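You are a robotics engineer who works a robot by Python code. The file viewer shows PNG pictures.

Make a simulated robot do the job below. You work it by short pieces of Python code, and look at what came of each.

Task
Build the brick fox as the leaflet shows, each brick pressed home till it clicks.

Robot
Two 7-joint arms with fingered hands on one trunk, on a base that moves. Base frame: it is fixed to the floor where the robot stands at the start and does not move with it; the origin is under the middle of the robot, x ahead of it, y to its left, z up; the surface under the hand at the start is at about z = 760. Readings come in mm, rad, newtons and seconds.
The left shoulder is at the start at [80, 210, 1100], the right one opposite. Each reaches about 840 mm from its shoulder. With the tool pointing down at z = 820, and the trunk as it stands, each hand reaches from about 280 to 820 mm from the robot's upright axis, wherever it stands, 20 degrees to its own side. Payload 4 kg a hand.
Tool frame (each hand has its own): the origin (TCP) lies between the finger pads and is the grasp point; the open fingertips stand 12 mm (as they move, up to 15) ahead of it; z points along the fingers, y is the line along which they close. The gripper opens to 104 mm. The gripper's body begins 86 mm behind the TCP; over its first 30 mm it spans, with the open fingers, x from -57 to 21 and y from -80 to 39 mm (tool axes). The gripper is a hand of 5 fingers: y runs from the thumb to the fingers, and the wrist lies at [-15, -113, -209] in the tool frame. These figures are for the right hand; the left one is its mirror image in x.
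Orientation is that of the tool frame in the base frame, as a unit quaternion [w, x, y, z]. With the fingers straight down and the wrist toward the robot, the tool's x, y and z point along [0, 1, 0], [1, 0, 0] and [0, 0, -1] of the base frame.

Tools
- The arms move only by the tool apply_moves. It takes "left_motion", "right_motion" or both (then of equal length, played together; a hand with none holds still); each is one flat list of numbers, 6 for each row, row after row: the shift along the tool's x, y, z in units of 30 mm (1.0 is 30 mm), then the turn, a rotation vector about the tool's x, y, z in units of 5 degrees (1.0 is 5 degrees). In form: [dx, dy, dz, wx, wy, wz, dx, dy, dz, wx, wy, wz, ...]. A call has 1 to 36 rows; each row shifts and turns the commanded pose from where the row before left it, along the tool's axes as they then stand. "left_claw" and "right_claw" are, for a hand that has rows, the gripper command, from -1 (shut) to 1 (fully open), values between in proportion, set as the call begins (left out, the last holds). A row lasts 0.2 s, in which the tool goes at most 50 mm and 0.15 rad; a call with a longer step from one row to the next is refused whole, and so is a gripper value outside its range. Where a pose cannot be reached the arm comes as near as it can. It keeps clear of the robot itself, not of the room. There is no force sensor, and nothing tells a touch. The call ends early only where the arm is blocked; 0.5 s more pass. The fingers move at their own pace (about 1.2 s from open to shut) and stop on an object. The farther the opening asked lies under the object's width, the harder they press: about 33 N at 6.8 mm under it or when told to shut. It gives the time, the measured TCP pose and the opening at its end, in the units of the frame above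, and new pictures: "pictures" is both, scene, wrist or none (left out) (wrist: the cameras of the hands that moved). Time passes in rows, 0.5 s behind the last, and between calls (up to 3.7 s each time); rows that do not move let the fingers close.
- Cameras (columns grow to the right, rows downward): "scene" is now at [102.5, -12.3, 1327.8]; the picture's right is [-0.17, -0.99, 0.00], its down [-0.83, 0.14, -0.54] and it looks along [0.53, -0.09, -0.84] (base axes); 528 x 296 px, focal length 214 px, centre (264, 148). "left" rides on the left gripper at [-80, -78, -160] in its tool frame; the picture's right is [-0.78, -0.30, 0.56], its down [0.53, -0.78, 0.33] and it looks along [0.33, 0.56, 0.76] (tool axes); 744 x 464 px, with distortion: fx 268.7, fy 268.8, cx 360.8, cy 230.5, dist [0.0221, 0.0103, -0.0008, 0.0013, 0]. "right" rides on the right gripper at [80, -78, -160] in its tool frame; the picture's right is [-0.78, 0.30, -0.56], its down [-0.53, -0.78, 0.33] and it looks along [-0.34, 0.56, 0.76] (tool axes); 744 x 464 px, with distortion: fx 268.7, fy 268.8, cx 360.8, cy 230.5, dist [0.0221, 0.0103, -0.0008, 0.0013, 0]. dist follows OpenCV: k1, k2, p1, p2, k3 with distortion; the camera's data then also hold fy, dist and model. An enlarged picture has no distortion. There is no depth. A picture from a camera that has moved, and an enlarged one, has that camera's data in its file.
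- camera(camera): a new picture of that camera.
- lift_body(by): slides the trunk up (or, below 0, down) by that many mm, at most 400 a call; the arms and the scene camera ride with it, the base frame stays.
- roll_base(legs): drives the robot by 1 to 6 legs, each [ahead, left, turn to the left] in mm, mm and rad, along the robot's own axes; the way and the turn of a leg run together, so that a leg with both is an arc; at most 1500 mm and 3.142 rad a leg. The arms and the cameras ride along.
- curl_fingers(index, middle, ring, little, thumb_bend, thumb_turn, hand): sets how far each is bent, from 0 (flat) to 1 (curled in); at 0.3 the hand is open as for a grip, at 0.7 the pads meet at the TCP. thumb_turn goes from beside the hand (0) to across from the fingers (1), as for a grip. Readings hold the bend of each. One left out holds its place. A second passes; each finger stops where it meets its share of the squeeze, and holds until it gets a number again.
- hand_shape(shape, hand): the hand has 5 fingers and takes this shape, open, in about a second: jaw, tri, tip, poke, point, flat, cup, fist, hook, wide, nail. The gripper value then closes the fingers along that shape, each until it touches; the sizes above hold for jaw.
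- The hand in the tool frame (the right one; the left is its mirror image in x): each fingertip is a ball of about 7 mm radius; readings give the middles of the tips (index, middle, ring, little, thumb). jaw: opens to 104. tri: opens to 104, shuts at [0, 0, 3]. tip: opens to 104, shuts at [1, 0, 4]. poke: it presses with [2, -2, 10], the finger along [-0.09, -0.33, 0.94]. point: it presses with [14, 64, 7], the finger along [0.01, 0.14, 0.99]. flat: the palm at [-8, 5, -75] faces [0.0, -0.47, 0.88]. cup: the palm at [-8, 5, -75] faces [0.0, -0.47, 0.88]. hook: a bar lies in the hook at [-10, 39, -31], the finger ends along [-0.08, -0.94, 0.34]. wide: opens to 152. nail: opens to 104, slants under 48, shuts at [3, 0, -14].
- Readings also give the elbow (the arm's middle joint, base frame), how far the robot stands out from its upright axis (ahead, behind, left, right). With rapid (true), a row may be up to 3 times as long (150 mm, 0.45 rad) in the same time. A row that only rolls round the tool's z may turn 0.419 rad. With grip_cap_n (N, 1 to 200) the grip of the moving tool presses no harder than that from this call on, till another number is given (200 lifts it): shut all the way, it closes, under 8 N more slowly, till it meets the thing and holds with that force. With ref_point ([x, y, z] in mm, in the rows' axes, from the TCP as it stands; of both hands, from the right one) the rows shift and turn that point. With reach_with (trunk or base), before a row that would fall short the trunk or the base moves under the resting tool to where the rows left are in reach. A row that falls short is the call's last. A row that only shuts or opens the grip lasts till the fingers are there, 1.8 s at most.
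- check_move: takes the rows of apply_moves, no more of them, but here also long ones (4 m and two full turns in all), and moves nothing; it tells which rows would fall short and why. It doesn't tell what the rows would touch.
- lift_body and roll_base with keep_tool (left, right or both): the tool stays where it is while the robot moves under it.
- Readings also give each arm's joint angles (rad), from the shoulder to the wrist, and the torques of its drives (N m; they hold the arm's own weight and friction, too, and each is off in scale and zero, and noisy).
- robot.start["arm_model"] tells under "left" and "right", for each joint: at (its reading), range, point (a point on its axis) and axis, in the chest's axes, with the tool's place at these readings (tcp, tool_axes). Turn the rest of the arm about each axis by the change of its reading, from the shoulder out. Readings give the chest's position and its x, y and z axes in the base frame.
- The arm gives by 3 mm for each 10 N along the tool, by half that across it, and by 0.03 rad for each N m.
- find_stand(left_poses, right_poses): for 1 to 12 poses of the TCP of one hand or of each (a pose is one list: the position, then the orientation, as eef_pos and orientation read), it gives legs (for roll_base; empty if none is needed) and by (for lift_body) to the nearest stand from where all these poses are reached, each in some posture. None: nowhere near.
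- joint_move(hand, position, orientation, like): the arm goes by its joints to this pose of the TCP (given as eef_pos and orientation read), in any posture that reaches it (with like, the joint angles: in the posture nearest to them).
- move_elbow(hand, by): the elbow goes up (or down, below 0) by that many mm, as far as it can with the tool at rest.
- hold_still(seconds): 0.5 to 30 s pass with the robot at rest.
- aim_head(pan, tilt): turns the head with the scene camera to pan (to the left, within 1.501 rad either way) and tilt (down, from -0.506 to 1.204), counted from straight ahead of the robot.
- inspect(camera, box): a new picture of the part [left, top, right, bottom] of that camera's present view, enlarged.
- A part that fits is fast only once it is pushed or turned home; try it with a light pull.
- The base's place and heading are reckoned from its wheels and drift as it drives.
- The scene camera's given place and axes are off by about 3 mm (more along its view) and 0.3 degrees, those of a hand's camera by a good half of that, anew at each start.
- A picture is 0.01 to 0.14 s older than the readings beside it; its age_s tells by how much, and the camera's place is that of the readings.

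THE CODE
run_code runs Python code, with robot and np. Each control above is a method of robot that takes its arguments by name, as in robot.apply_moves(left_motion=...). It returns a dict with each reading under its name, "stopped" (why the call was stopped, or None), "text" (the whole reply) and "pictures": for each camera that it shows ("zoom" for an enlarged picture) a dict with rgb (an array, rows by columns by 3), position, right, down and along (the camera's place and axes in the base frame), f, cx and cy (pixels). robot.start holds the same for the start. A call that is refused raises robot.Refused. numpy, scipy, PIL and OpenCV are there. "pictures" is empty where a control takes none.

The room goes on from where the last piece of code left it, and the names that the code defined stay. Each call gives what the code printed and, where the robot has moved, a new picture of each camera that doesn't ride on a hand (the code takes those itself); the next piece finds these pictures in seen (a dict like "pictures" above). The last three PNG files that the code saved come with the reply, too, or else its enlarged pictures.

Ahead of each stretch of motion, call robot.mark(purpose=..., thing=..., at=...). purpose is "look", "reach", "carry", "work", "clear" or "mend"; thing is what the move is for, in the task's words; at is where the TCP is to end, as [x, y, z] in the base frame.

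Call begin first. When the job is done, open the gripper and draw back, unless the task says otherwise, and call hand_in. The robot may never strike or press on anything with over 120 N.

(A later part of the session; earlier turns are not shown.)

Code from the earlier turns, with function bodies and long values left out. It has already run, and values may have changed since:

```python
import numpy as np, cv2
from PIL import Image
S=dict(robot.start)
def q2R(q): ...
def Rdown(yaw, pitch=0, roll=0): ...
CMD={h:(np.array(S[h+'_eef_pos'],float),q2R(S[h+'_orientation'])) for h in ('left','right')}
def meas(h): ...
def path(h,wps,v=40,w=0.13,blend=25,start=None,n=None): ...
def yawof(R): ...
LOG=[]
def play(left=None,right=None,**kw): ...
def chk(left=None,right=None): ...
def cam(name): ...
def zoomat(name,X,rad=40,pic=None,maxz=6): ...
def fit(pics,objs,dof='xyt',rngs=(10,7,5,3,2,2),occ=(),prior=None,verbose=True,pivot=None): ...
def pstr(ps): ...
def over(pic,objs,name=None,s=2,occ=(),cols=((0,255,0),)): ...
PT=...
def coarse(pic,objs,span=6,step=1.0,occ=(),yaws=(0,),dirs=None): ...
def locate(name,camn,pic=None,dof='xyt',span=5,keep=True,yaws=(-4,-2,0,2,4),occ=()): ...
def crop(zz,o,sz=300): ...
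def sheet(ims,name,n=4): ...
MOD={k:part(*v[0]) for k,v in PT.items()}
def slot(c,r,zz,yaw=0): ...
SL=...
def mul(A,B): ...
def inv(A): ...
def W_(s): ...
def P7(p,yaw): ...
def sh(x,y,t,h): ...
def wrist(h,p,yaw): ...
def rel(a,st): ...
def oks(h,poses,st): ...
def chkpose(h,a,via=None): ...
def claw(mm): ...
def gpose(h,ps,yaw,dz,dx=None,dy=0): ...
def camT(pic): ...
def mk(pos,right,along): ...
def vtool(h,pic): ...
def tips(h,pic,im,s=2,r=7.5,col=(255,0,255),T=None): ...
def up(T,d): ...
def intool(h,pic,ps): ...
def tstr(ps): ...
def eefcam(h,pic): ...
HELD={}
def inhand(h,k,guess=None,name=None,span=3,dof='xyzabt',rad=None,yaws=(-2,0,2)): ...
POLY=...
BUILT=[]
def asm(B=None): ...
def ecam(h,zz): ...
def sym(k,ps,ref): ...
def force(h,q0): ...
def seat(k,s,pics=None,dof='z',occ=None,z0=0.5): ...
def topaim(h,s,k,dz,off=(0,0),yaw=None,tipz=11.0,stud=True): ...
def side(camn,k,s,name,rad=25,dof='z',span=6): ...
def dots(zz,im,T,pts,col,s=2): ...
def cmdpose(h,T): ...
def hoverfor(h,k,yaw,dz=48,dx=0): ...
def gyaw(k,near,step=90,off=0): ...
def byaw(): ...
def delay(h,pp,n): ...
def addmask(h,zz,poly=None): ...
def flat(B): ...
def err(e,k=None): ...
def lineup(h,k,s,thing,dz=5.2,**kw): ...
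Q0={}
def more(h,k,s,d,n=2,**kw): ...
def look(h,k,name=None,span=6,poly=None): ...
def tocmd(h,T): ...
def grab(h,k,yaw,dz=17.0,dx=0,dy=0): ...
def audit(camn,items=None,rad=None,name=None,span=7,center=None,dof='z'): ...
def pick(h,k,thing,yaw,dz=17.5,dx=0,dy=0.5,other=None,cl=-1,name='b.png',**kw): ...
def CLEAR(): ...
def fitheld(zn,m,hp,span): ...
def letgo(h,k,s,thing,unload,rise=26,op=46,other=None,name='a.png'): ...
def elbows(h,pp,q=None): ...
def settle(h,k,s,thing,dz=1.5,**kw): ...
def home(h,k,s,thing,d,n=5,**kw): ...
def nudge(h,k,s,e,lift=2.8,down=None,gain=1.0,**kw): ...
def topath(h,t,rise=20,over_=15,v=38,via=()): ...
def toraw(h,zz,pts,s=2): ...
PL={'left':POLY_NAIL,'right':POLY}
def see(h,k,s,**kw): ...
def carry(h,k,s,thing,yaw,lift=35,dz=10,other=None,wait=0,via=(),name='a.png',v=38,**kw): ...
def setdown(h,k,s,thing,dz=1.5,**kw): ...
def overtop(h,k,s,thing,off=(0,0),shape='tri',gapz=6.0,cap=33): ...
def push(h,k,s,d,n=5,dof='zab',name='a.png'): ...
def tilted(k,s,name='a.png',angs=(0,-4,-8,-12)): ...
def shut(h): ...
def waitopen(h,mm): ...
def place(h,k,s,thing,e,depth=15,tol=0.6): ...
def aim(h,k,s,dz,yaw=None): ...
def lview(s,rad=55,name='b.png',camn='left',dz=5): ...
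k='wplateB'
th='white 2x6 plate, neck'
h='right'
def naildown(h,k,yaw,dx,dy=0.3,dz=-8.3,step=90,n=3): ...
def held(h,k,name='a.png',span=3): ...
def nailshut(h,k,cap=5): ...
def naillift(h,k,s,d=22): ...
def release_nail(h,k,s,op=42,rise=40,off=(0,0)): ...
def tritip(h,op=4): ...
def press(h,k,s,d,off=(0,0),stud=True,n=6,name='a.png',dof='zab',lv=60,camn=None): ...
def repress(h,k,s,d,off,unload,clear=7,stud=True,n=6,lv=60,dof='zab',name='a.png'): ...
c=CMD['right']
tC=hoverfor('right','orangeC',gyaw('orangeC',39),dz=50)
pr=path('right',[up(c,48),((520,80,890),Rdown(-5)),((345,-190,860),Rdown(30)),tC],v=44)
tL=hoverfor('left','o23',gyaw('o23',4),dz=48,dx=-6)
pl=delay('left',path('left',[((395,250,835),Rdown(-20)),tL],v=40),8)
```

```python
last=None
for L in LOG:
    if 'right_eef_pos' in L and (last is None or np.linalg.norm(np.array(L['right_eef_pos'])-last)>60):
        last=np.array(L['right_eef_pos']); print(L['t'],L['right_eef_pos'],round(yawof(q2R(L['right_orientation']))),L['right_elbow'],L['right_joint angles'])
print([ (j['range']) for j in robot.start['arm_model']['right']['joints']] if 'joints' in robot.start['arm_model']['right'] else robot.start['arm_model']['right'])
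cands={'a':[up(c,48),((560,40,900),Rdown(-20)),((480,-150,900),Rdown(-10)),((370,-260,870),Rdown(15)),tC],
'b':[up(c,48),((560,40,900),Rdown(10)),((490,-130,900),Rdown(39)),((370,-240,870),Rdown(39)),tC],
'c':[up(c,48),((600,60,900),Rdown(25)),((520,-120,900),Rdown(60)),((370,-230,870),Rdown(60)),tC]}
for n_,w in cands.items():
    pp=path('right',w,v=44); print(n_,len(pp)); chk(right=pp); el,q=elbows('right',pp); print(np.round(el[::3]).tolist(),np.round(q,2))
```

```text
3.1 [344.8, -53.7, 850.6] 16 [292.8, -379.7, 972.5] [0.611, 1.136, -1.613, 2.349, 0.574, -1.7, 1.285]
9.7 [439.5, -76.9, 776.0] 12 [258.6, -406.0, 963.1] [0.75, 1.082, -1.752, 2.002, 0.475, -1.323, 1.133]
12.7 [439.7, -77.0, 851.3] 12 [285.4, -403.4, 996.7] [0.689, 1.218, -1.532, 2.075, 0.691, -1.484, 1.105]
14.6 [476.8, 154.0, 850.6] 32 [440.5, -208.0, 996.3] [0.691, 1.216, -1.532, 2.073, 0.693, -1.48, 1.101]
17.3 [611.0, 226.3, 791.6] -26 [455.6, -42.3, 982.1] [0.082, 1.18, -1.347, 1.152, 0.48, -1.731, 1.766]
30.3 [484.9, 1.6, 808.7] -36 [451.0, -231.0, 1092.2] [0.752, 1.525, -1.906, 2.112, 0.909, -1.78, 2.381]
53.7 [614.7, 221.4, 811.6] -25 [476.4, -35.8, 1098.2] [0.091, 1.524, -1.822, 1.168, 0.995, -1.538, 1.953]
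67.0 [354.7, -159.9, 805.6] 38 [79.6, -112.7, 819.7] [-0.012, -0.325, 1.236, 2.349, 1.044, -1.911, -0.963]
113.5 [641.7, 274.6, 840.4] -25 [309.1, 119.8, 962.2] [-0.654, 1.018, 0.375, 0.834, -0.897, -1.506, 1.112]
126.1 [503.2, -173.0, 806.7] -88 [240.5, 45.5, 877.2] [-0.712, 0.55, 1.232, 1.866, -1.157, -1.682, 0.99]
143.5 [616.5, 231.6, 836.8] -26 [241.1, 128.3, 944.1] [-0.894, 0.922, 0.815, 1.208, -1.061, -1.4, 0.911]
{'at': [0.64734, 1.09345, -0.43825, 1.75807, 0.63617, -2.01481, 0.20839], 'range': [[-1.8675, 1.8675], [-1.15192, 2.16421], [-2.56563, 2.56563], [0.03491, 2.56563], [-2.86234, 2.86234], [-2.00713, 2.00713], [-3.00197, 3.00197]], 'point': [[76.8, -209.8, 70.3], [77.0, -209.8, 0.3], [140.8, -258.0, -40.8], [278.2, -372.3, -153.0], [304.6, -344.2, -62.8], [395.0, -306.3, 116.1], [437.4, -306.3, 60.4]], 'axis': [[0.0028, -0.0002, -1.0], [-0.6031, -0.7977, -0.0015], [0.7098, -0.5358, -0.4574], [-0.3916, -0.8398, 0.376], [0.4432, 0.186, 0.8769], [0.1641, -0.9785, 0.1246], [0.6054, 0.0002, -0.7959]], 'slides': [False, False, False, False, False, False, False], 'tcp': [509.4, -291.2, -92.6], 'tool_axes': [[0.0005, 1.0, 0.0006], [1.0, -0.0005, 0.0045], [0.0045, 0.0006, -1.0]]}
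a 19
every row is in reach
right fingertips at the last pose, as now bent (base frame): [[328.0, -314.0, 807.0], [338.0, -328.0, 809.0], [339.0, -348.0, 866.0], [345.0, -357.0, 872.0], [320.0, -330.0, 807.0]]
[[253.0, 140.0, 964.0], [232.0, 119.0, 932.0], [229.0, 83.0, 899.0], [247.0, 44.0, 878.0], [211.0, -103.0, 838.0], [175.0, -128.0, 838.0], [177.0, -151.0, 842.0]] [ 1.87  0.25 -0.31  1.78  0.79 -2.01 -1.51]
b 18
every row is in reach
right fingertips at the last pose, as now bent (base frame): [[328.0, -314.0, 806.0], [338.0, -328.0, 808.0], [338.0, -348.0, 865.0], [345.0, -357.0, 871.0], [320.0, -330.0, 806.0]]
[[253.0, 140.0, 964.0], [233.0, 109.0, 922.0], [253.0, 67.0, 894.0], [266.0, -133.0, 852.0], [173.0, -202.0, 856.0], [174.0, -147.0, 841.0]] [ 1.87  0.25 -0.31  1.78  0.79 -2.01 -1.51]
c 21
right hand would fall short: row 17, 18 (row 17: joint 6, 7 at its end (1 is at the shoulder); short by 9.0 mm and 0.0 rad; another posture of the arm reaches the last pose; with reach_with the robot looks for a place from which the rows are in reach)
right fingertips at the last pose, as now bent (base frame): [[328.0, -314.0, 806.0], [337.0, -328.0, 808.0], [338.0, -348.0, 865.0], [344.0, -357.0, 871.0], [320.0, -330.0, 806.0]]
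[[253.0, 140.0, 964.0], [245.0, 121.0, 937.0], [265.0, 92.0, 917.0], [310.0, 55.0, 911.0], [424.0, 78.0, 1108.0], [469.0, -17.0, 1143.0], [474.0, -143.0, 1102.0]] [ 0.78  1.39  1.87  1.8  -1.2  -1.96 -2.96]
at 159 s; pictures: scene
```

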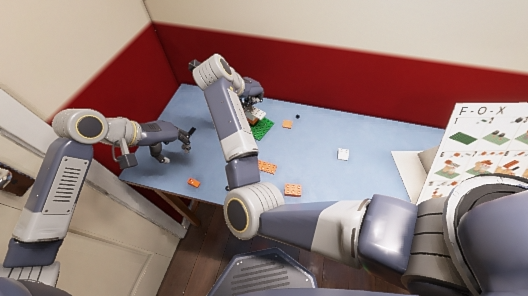

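```python
pr=path('right',[up(c,48),((560,40,900),Rdown(-20)),((470,-150,900),Rdown(-8)),((360,-255,870),Rdown(18)),tC],v=44)
pl=delay('left',path('left',[((395,250,835),Rdown(-20)),tL],v=40),7)
r=chk(left=pl[:1]*1+pl[1:],right=pr)
if 'short' not in r['text']:
    th='orange 2x3 brick, rump'
    robot.mark(purpose='clear',thing='white 2x6 plate, neck',at=[float(x) for x in up(c,40)[0]])
    play(right=path('right',[up(c,42)],n=3))
    pr=path('right',[((590,140,895),Rdown(-22)),((560,40,900),Rdown(-20)),((470,-150,900),Rdown(-8)),((360,-255,870),Rdown(18)),tC],v=44)
    PL['right']=POLY
    audit('left',rad=80,dof='z')
    pl=delay('left',path('left',[((395,250,835),Rdown(-20)),tL],v=40),5)
    r=chk(left=pl,right=pr)
    if 'short' not in r['text']:
        robot.mark(purpose='reach',thing=th,at=[float(x) for x in tL[0]])
        play(left=pl,right=pr,right_claw=claw(46)); look('left','o23',name='a.png'); look('right','orangeC',name='b.png'); Image.fromarray(cam('right')['rgb']).save('c.png')
```

```text
every row is in reach
left fingertips at the last pose, as now bent (base frame): [[413.0, 45.0, 804.0], [412.0, 63.0, 804.0], [374.0, 76.0, 863.0], [372.0, 87.0, 870.0], [351.0, 49.0, 805.0]]
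right fingertips at the last pose, as now bent (base frame): [[328.0, -314.0, 807.0], [338.0, -328.0, 809.0], [339.0, -348.0, 866.0], [345.0, -357.0, 872.0], [321.0, -330.0, 807.0]]
right t 159.6 pos [609.7 242.8 875.6] yaw -24.7 meas-cmd [-1.36 -0.2   0.18] [ 0.01 -0.07  0.17] gap 3.9 elbow [253.5, 141.0, 969.8] stopped None
left base [626.95 252.78 760.9 ] yaw -114.43 up [0.03 0.01] 0.51
seat blackB [ 0.   -0.    0.16] yaw -0.00 up [ 0. -0.] score 0.64
seat blackA [ 0.   -0.    0.15] yaw -0.00 up [ 0. -0.] score 0.71
seat orangeA [ 0.   -0.    0.15] yaw -0.00 up [ 0. -0.] score 0.59
seat orangeB [ 0.   -0.    0.16] yaw -0.00 up [ 0. -0.] score 0.54
seat wplateA [ 0.   -0.    0.06] yaw -0.00 up [ 0. -0.] score 0.63
seat white22 [-0.    0.   -0.19] yaw -0.00 up [ 0. -0.] score 0.51
seat o24 [ 0.   -0.    0.18] yaw -0.00 up [ 0. -0.] score 0.48
seat wplateB [ 0.   -0.    0.14] yaw -0.00 up [ 0. -0.] score 0.44
every row is in reach
left fingertips at the last pose, as now bent (base frame): [[413.0, 45.0, 804.0], [412.0, 63.0, 804.0], [374.0, 76.0, 863.0], [372.0, 87.0, 870.0], [351.0, 49.0, 805.0]]
right fingertips at the last pose, as now bent (base frame): [[330.0, -312.0, 805.0], [342.0, -324.0, 804.0], [338.0, -347.0, 865.0], [345.0, -357.0, 871.0], [320.0, -330.0, 806.0]]
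left t 164.9 pos [381.8  52.8 807.5] yaw 3.9 meas-cmd [ 0.29  1.57 -0.5 ] [ 0.07  0.25 -0.1 ] gap 45.8 elbow [212.5, 331.2, 896.5] stopped None
right t 164.9 pos [ 330.2 -322.2  809.2] yaw 39.1 meas-cmd [ 0.5  2.1 -0.8] [ 0.05 -0.15 -0.03] gap 44.8 elbow [460.8, -211.0, 1117.4] stopped None
left o23 [379.75  55.45 760.46] yaw 94.09 up [0. 0.] moved 2.2 score 0.56
right orangeC [ 328.   -326.03  760.99] yaw 131.03 up [0. 0.] moved 2.4 score 0.51
at 165 s; pictures: scene, a.png, b.png, c.png
```

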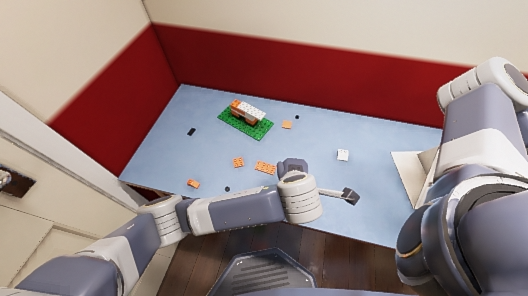

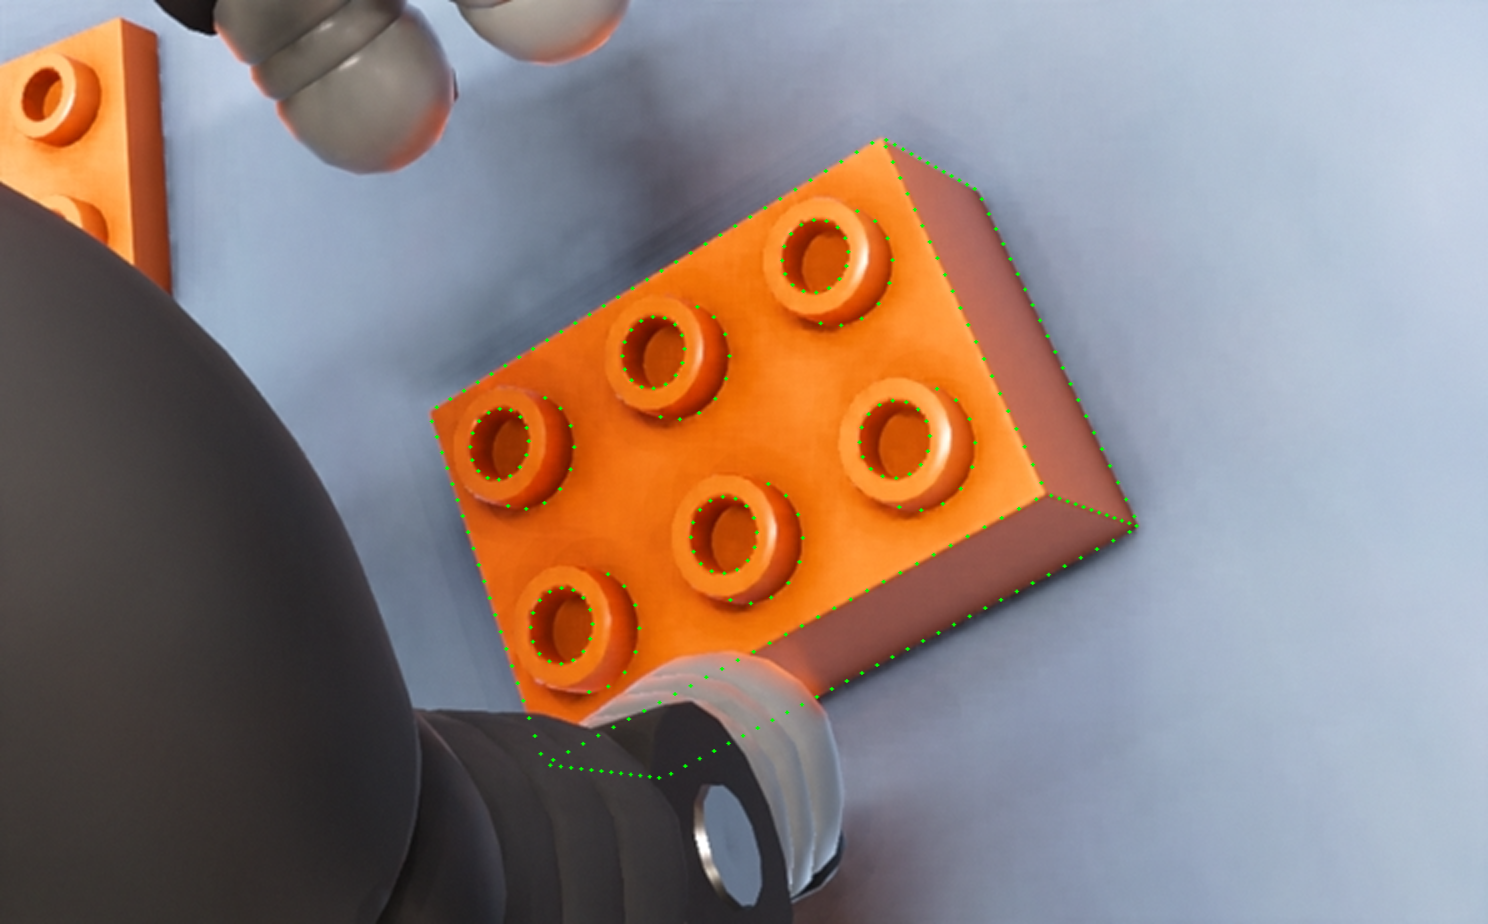

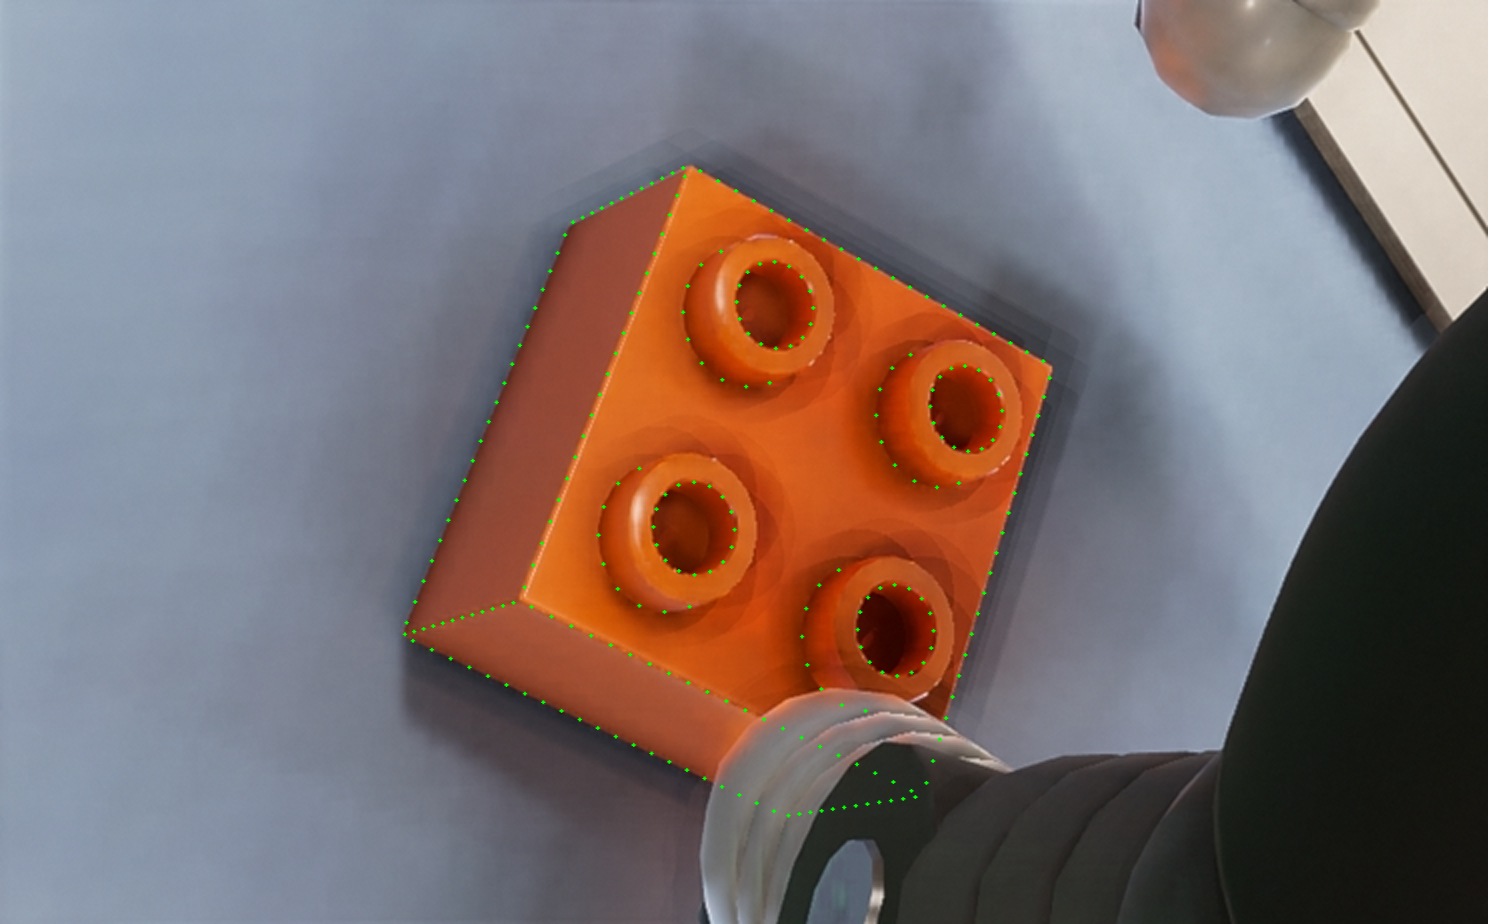

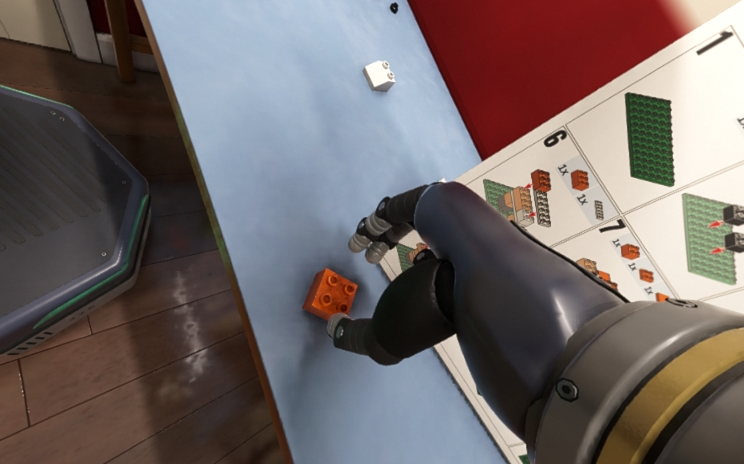

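```python
tl=grab('left','o23',gyaw('o23',4),15,-6,0.5); tr=grab('right','orangeC',gyaw('orangeC',39),16,0,0.5)
pl=path('left',[tl],n=3); pr=path('right',[tr],n=3); r=chk(left=pl,right=pr)
if 'short' not in r['text']:
    robot.mark(purpose='reach',thing='orange 2x3 brick (rump) and orange 2x2 brick (head)',at=[float(x) for x in tl[0]])
    play(left=pl,right=pr); ok=True
    for h,k in (('left','o23'),('right','orangeC')):
        look(h,k,span=3,poly=POLY); HELD[h]=mul(inv(meas(h)),PT[k][1]); print(' before closing',tstr(HELD[h])); ok=ok and look.score>0.25 and look.moved<4
    if ok:
        play(left=[CMD['left']]*3,right=[CMD['right']]*3,left_claw=-1,right_claw=-1,grip_cap_n=20); PL['left']=POLY
        held('left','o23','a.png'); held('right','orangeC','b.png'); print(S['left_fingertips'],S['right_fingertips'])
```

```text
every row is in reach
left fingertips at the last pose, as now bent (base frame): [[412.0, 41.0, 773.0], [410.0, 59.0, 773.0], [372.0, 73.0, 831.0], [370.0, 84.0, 838.0], [350.0, 46.0, 773.0]]
right fingertips at the last pose, as now bent (base frame): [[344.0, -301.0, 773.0], [355.0, -314.0, 773.0], [338.0, -351.0, 833.0], [344.0, -359.0, 839.0], [303.0, -347.0, 774.0]]
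left t 166.0 pos [382.5  47.9 777.1] yaw 4.5 meas-cmd [ 2.11 -0.03  1.14] [-0.16 -0.01  0.27] gap 45.8 elbow [200.0, 332.1, 883.6] stopped None
right t 166.0 pos [ 326.6 -326.6  777.1] yaw 41.0 meas-cmd [-1.27  1.21 -0.69] [ 0.    0.   -0.08] gap 44.8 elbow [456.2, -214.6, 1082.6] stopped None
left o23 [380.35  54.52 761.93] yaw 94.21 up [0. 0.] moved 1.1 score 0.60
 before closing [ 6.83 -1.69 15.13] yaw 0.25 up [-0.25  0.23]
right orangeC [ 327.23 -327.02  760.76] yaw 130.70 up [0. 0.] moved 1.2 score 0.56
 before closing [-0.75  0.24 16.34] yaw 0.27 up [ 0.06 -0.15]
left t 167.8 pos [382.4  47.9 777. ] yaw 4.1 meas-cmd [ 2.01 -0.03  1.04] [-0.08 -0.08 -0.06] gap 24.6 elbow [200.0, 332.1, 883.6] stopped None
right t 167.8 pos [ 326.6 -326.7  777.3] yaw 41.0 meas-cmd [-1.27  1.11 -0.49] [ 0.    0.   -0.08] gap 24.6 elbow [456.2, -214.6, 1082.6] stopped None
o23 in tool [ 6.93 -2.63 14.49] yaw -0.19 up [-0.43  0.53] z 762.5 score 0.62
orangeC in tool [-1.02 -1.51 15.96] yaw -0.11 up [ 1.36 -0.15] z 761.3 score 0.54
[[-8.1, 18.5, 3.7], [8.4, 19.2, 4.6], [24.6, -7.3, -62.9], [36.6, -7.9, -68.0], [0.4, -22.0, 3.4]] [[9.5, 19.4, 3.6], [-8.9, 18.5, 4.1], [-23.8, -6.9, -63.8], [-36.0, -7.2, -67.9], [0.5, -20.8, 2.8]]
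at 168 s; pictures: scene, a.png, b.png
```

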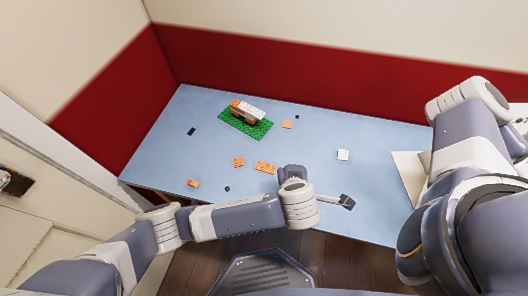

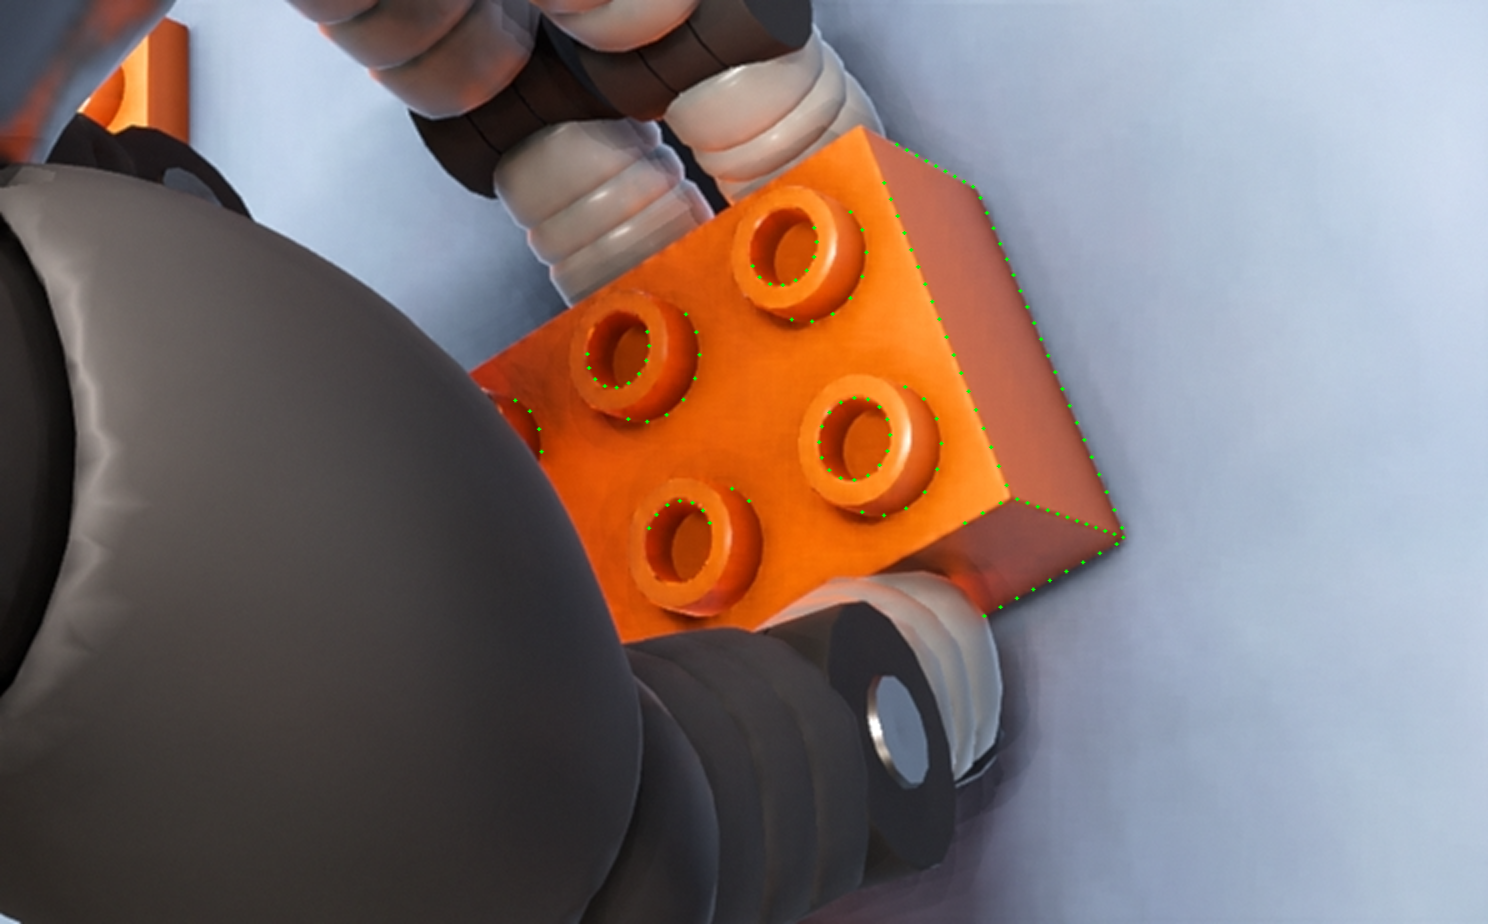

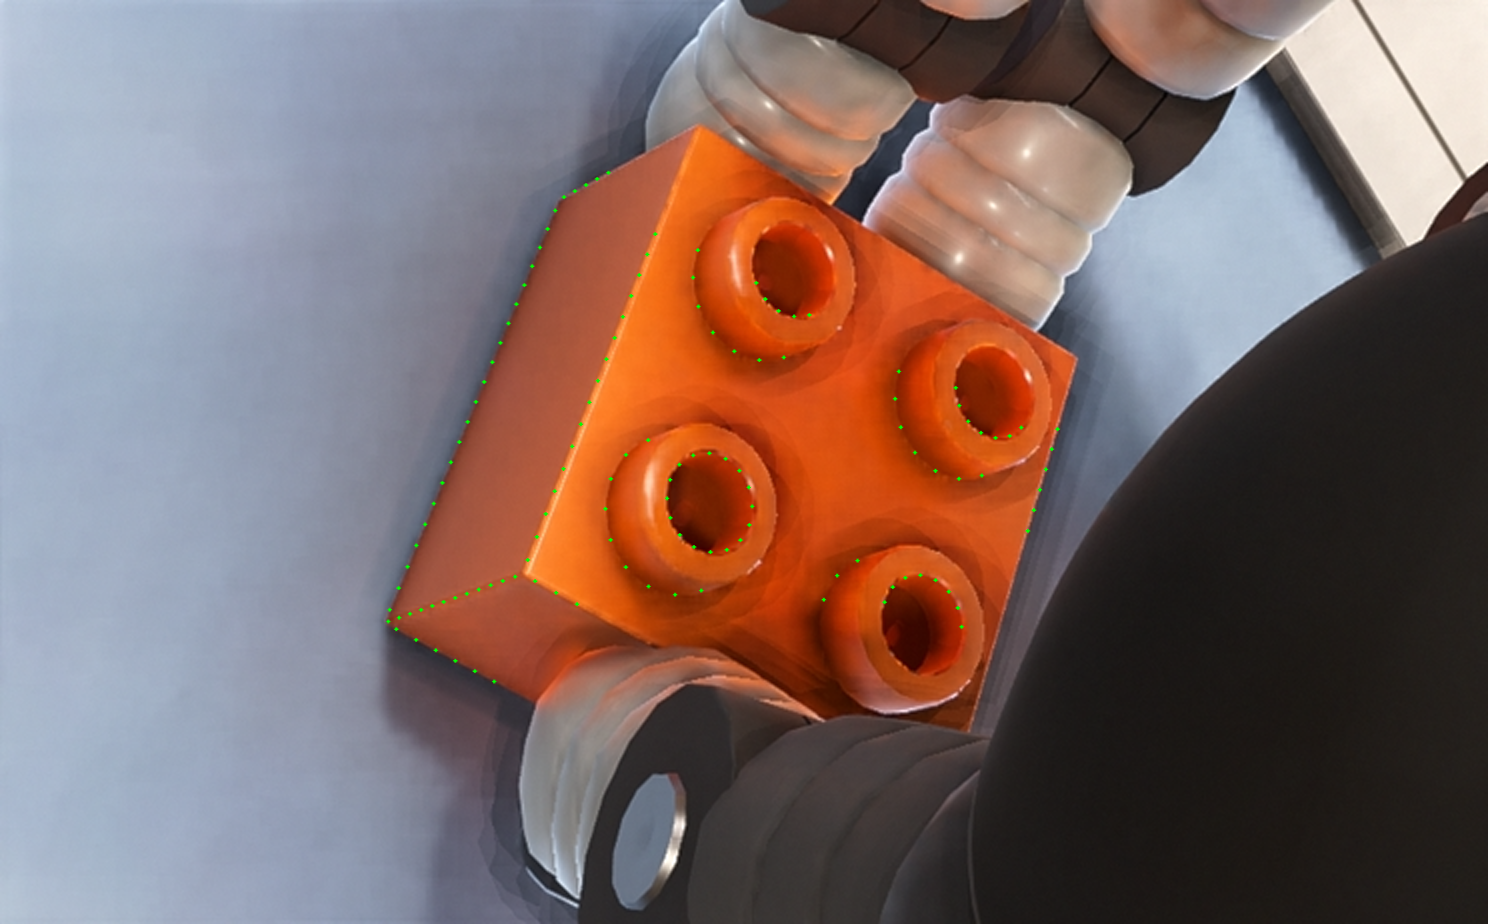

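```python
c=CMD['right']; WAIT=(np.array([430,-110,885.]),Rdown(15))
pr=path('right',[up(c,45),((335,-240,860),Rdown(34)),WAIT],v=32)
OFF=np.array([-3,0,0.]); h,k='left','o23'; th='orange 2x3 brick, rump'
e=carry(h,k,'rump',th,byaw()+90,lift=50,dz=9,other={'right':pr}); OFF=np.zeros(3); lview('rump',60,camn='scene');
```

```text
every row is in reach
left fingertips at the last pose, as now bent (base frame): [[656.0, 271.0, 850.0], [663.0, 287.0, 850.0], [646.0, 313.0, 916.0], [650.0, 323.0, 921.0], [622.0, 296.0, 850.0]]
right fingertips at the last pose, as now bent (base frame): [[445.0, -96.0, 881.0], [450.0, -113.0, 881.0], [428.0, -135.0, 948.0], [431.0, -146.0, 953.0], [409.0, -115.0, 882.0]]
left t 171.8 pos [642.1 287.2 853.1] yaw -25.3 meas-cmd [0.7  0.97 0.07] [ 0.1   0.09 -0.3 ] gap 24.0 elbow [263.1, 432.1, 985.9] stopped None
right t 171.8 pos [ 429.2 -109.1  884.9] yaw 15.0 meas-cmd [-0.8  0.9 -0.1] [ 0.32  0.04 -0.05] gap 24.4 elbow [390.6, 98.1, 1236.3] stopped None
base [626.61 253.3  760.98] yaw -114.65 up [-0.02 -0.04] score 0.58
o23 in tool [ 7.58 -2.22 15.84] yaw 1.09 up [1.12 1.31] score 0.44
o23 rel. to slot [-4.81 -2.06  5.77] yaw -1.77 up [-1.62  0.81]
at 172 s; pictures: scene, a.png, b.png
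```

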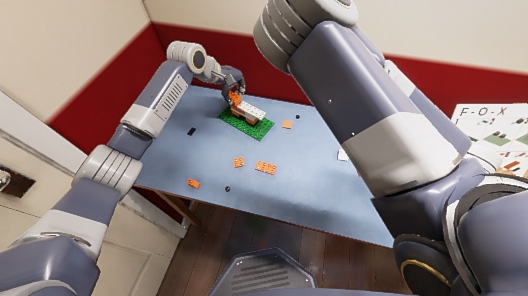

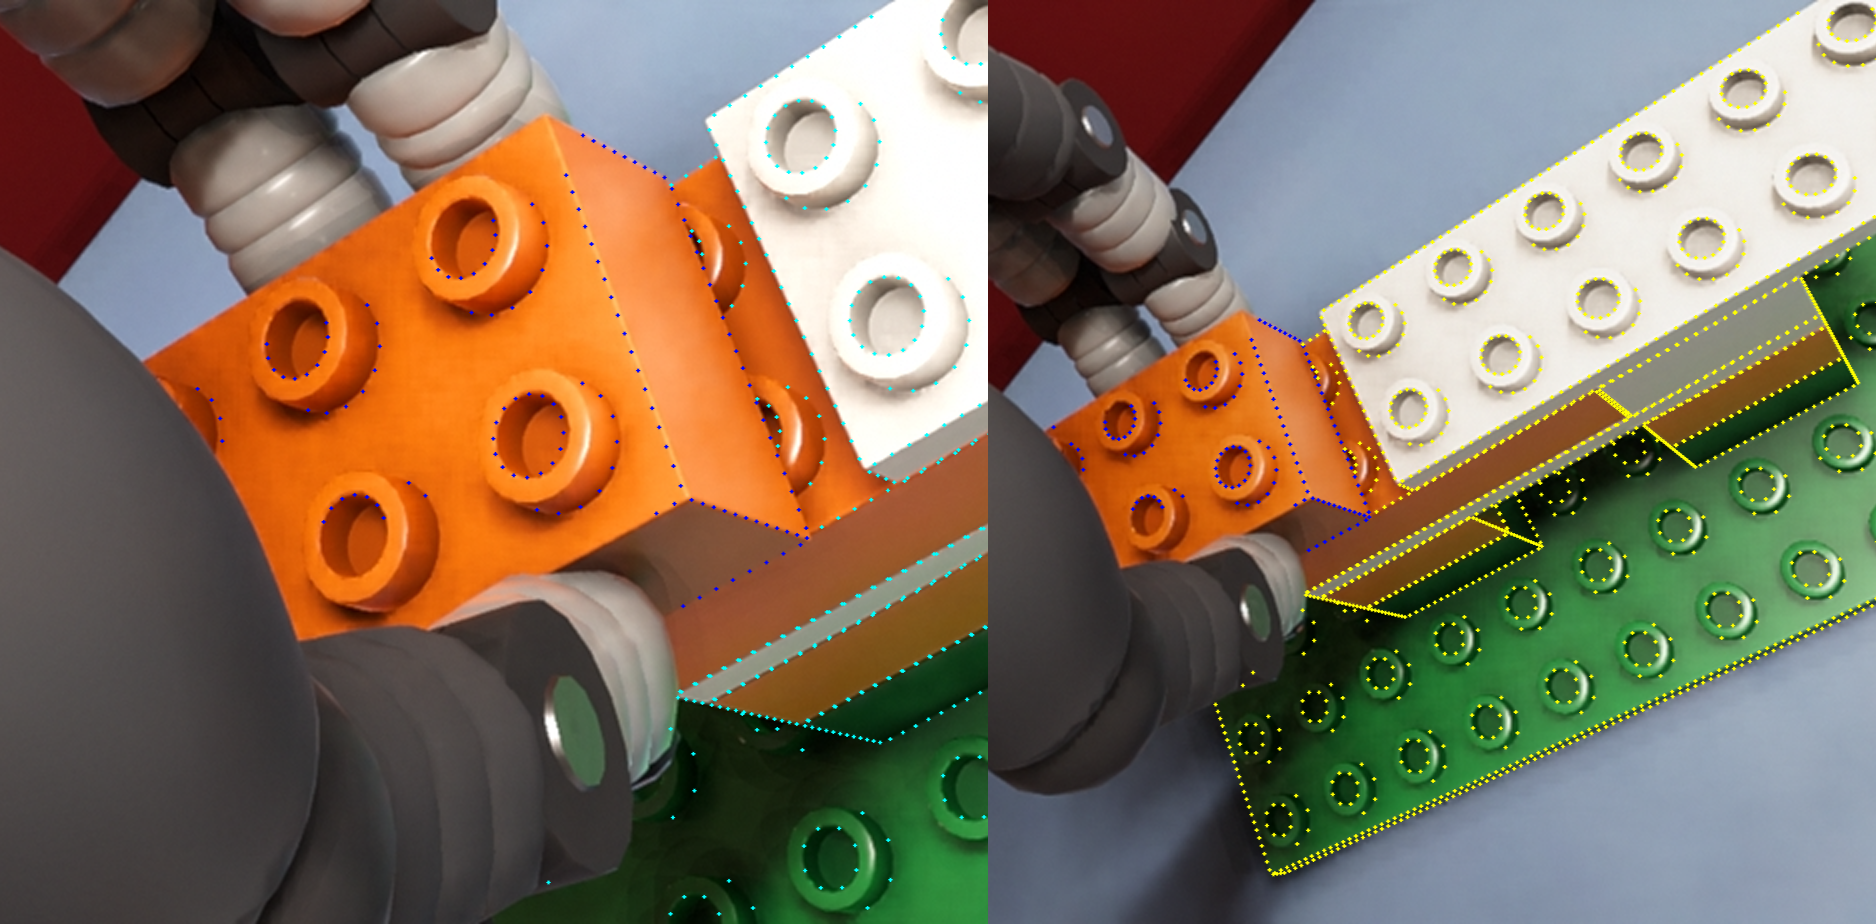

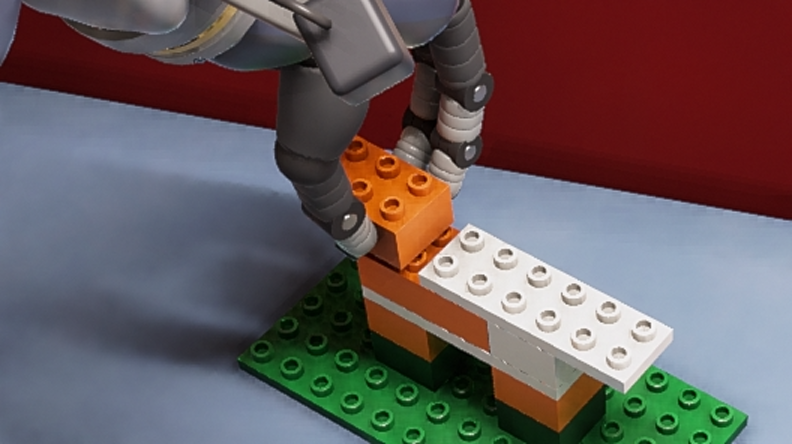

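```python
print(S['right_joint angles'])
def second(camn,h,k,s,e,rad=45,name=None):
    """the held part's pose over its slot, from another camera"""
    T=W_(s); pp=cam(camn); zz=zoomat(camn,T[0]+[0,0,5],rad,pp)
    if camn!='scene': zz=ecam(camn,zz)
    keep=PT['base'][1]; A=asm(flat(keep)); occ=[(MOD[k],mul(T,e))]
    A=coarse(zz,A,7,0.5,occ=occ,yaws=(-1,0,1)); occ=[(MOD[k],mul(mul(A[0][1],SL[s]),e))]
    A=fit(zz,A,'xyzt',rngs=(4,3,2,2),occ=occ,verbose=False,pivot=T[0]); sb=fit.score; T2=mul(A[0][1],SL[s])
    o=fit(zz,[(MOD[k],mul(T2,e))],'xyzt' if MOD[k]['kind']!='round' else 'xyz',rngs=(5,4,3,2,2),occ=A,verbose=False); e2=mul(inv(T2),o[0][1]); print(camn,'base %.2f'%sb,k,pstr(e2),'%.2f'%fit.score)
    if name: over(zz,o+A,name,s=3 if camn=='scene' else 2,cols=[(0,0,255)]+[(255,255,0)]*30)
    return e2
second('scene',h,k,'rump',e,name='b.png')
for i in range(2): e=see(h,k,'rump',span=3)
```

```text
[-0.328, 1.885, 2.014, 2.48, -0.84, -1.415, -2.231]
scene base 0.59 o23 [-4.84 -2.15  6.26] yaw -2.02 up [-1.62  0.81] 0.41
base [626.61 253.33 760.95] yaw -114.66 up [-0.01 -0.05] score 0.58
o23 in tool [ 7.6  -2.23 15.73] yaw 1.10 up [0.89 1.22] score 0.42
o23 rel. to slot [-4.82 -2.07  5.9 ] yaw -1.77 up [-1.39  0.7 ]
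base [626.61 253.33 760.95] yaw -114.66 up [-0.01 -0.06] score 0.58
o23 in tool [ 7.61 -2.23 15.73] yaw 1.10 up [0.89 1.22] score 0.42
o23 rel. to slot [-4.82 -2.08  5.9 ] yaw -1.77 up [-1.4  0.7]
at 172 s; pictures: b.png, a.png
```

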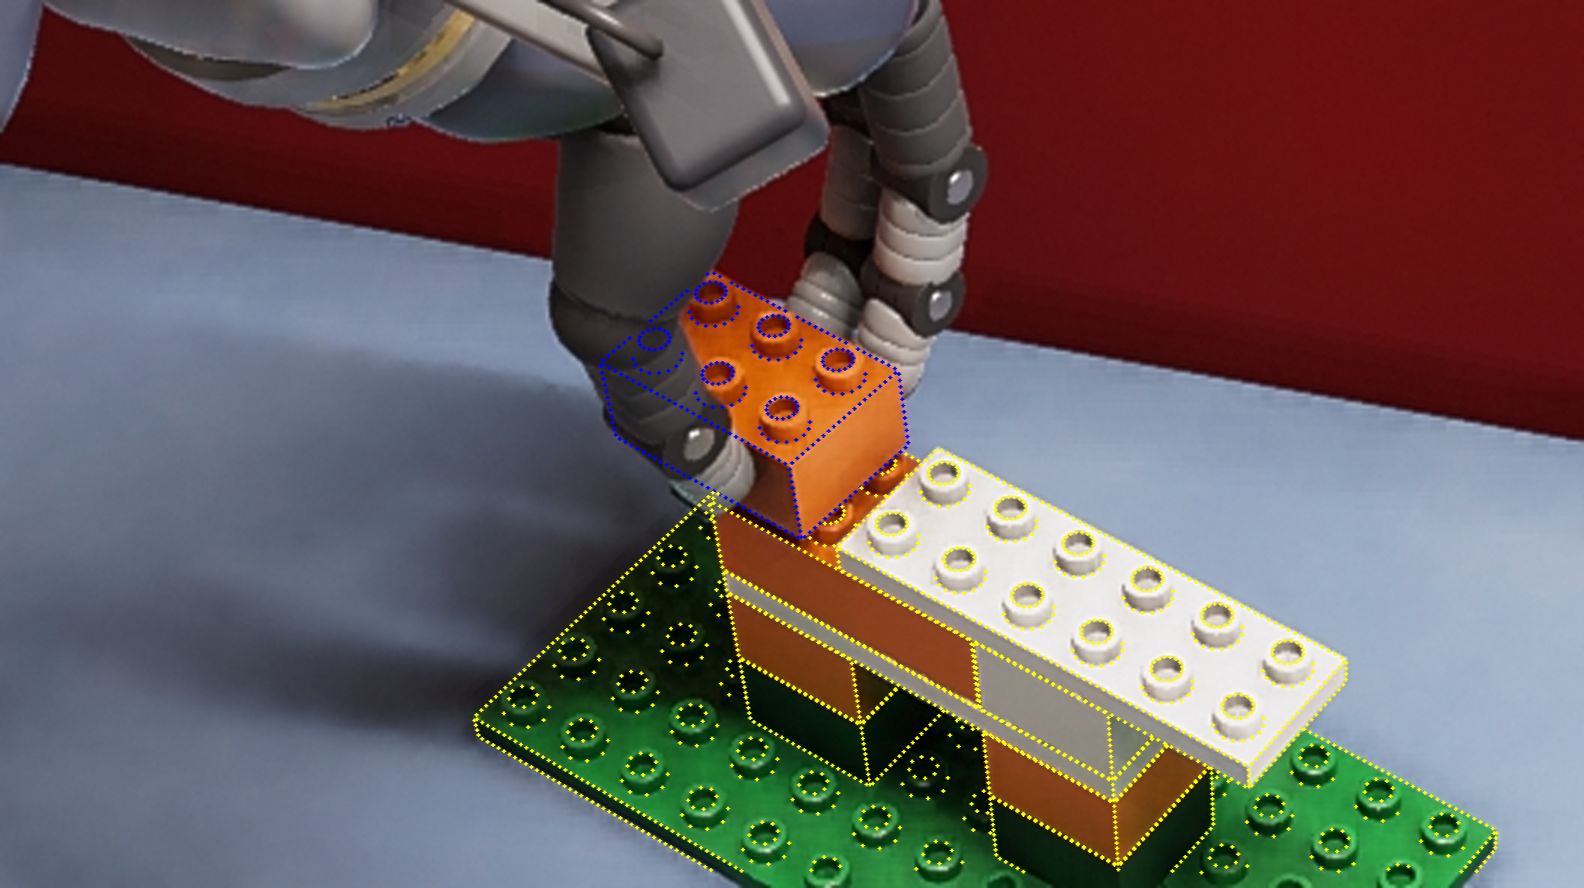

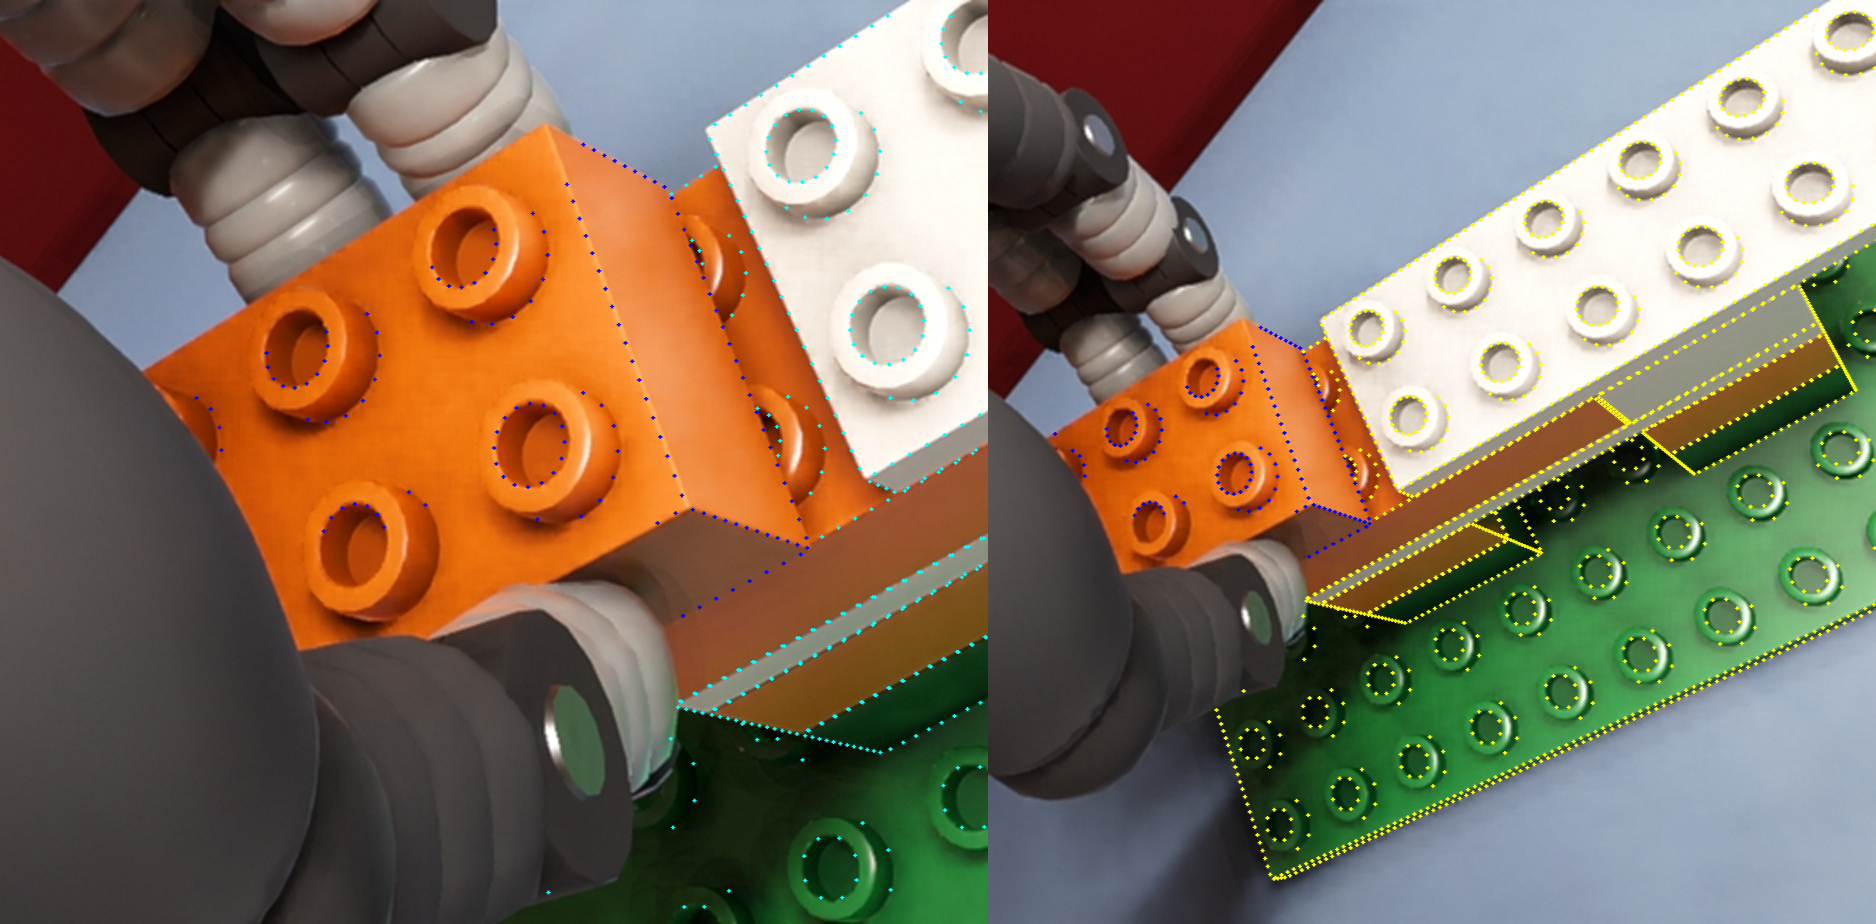

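```python
OFF=np.array([-0.4,0,0.]); e=lineup(h,k,'rump',th,dz=5.6); OFF=np.zeros(3)
e=place(h,k,'rump',th,e,depth=16); lview('rump',60,camn='scene');
```

```text
left t 172.6 pos [642.2 279.7 854.1] yaw -23.3 meas-cmd [ 0.84 -1.33  1.54] [0.03 0.27 0.  ] gap 24.0 elbow [261.0, 427.8, 978.4] stopped None
base [626.39 252.16 762.07] yaw -114.48 up [0.01 0.11] score 0.57
o23 in tool [ 7.43 -2.61 14.74] yaw 0.90 up [-0.05  1.07] score 0.57
o23 rel. to slot [0.95 0.52 7.02] yaw 0.33 up [0.96 0.05]
left t 173.5 pos [643.5 283.5 849. ] yaw -23.4 meas-cmd [2.18 1.17 1.83] [ 0.12 -0.33  0.23] gap 24.0 elbow [259.3, 426.8, 978.2] stopped None
force (array([-2.31,  0.94,  4.78]), np.float64(3.2))
base [627.62 254.91 760.81] yaw -114.81 up [-0.01 -0.07] score 0.58
o23 in tool [ 8.84 -0.74 17.05] yaw 1.89 up [ 0.02 -0.35] score 0.47
o23 rel. to slot [-1.58  1.91  0.7 ] yaw -0.43 up [ 0.13 -1.99]
at 174 s; pictures: scene, a.png, b.png
```

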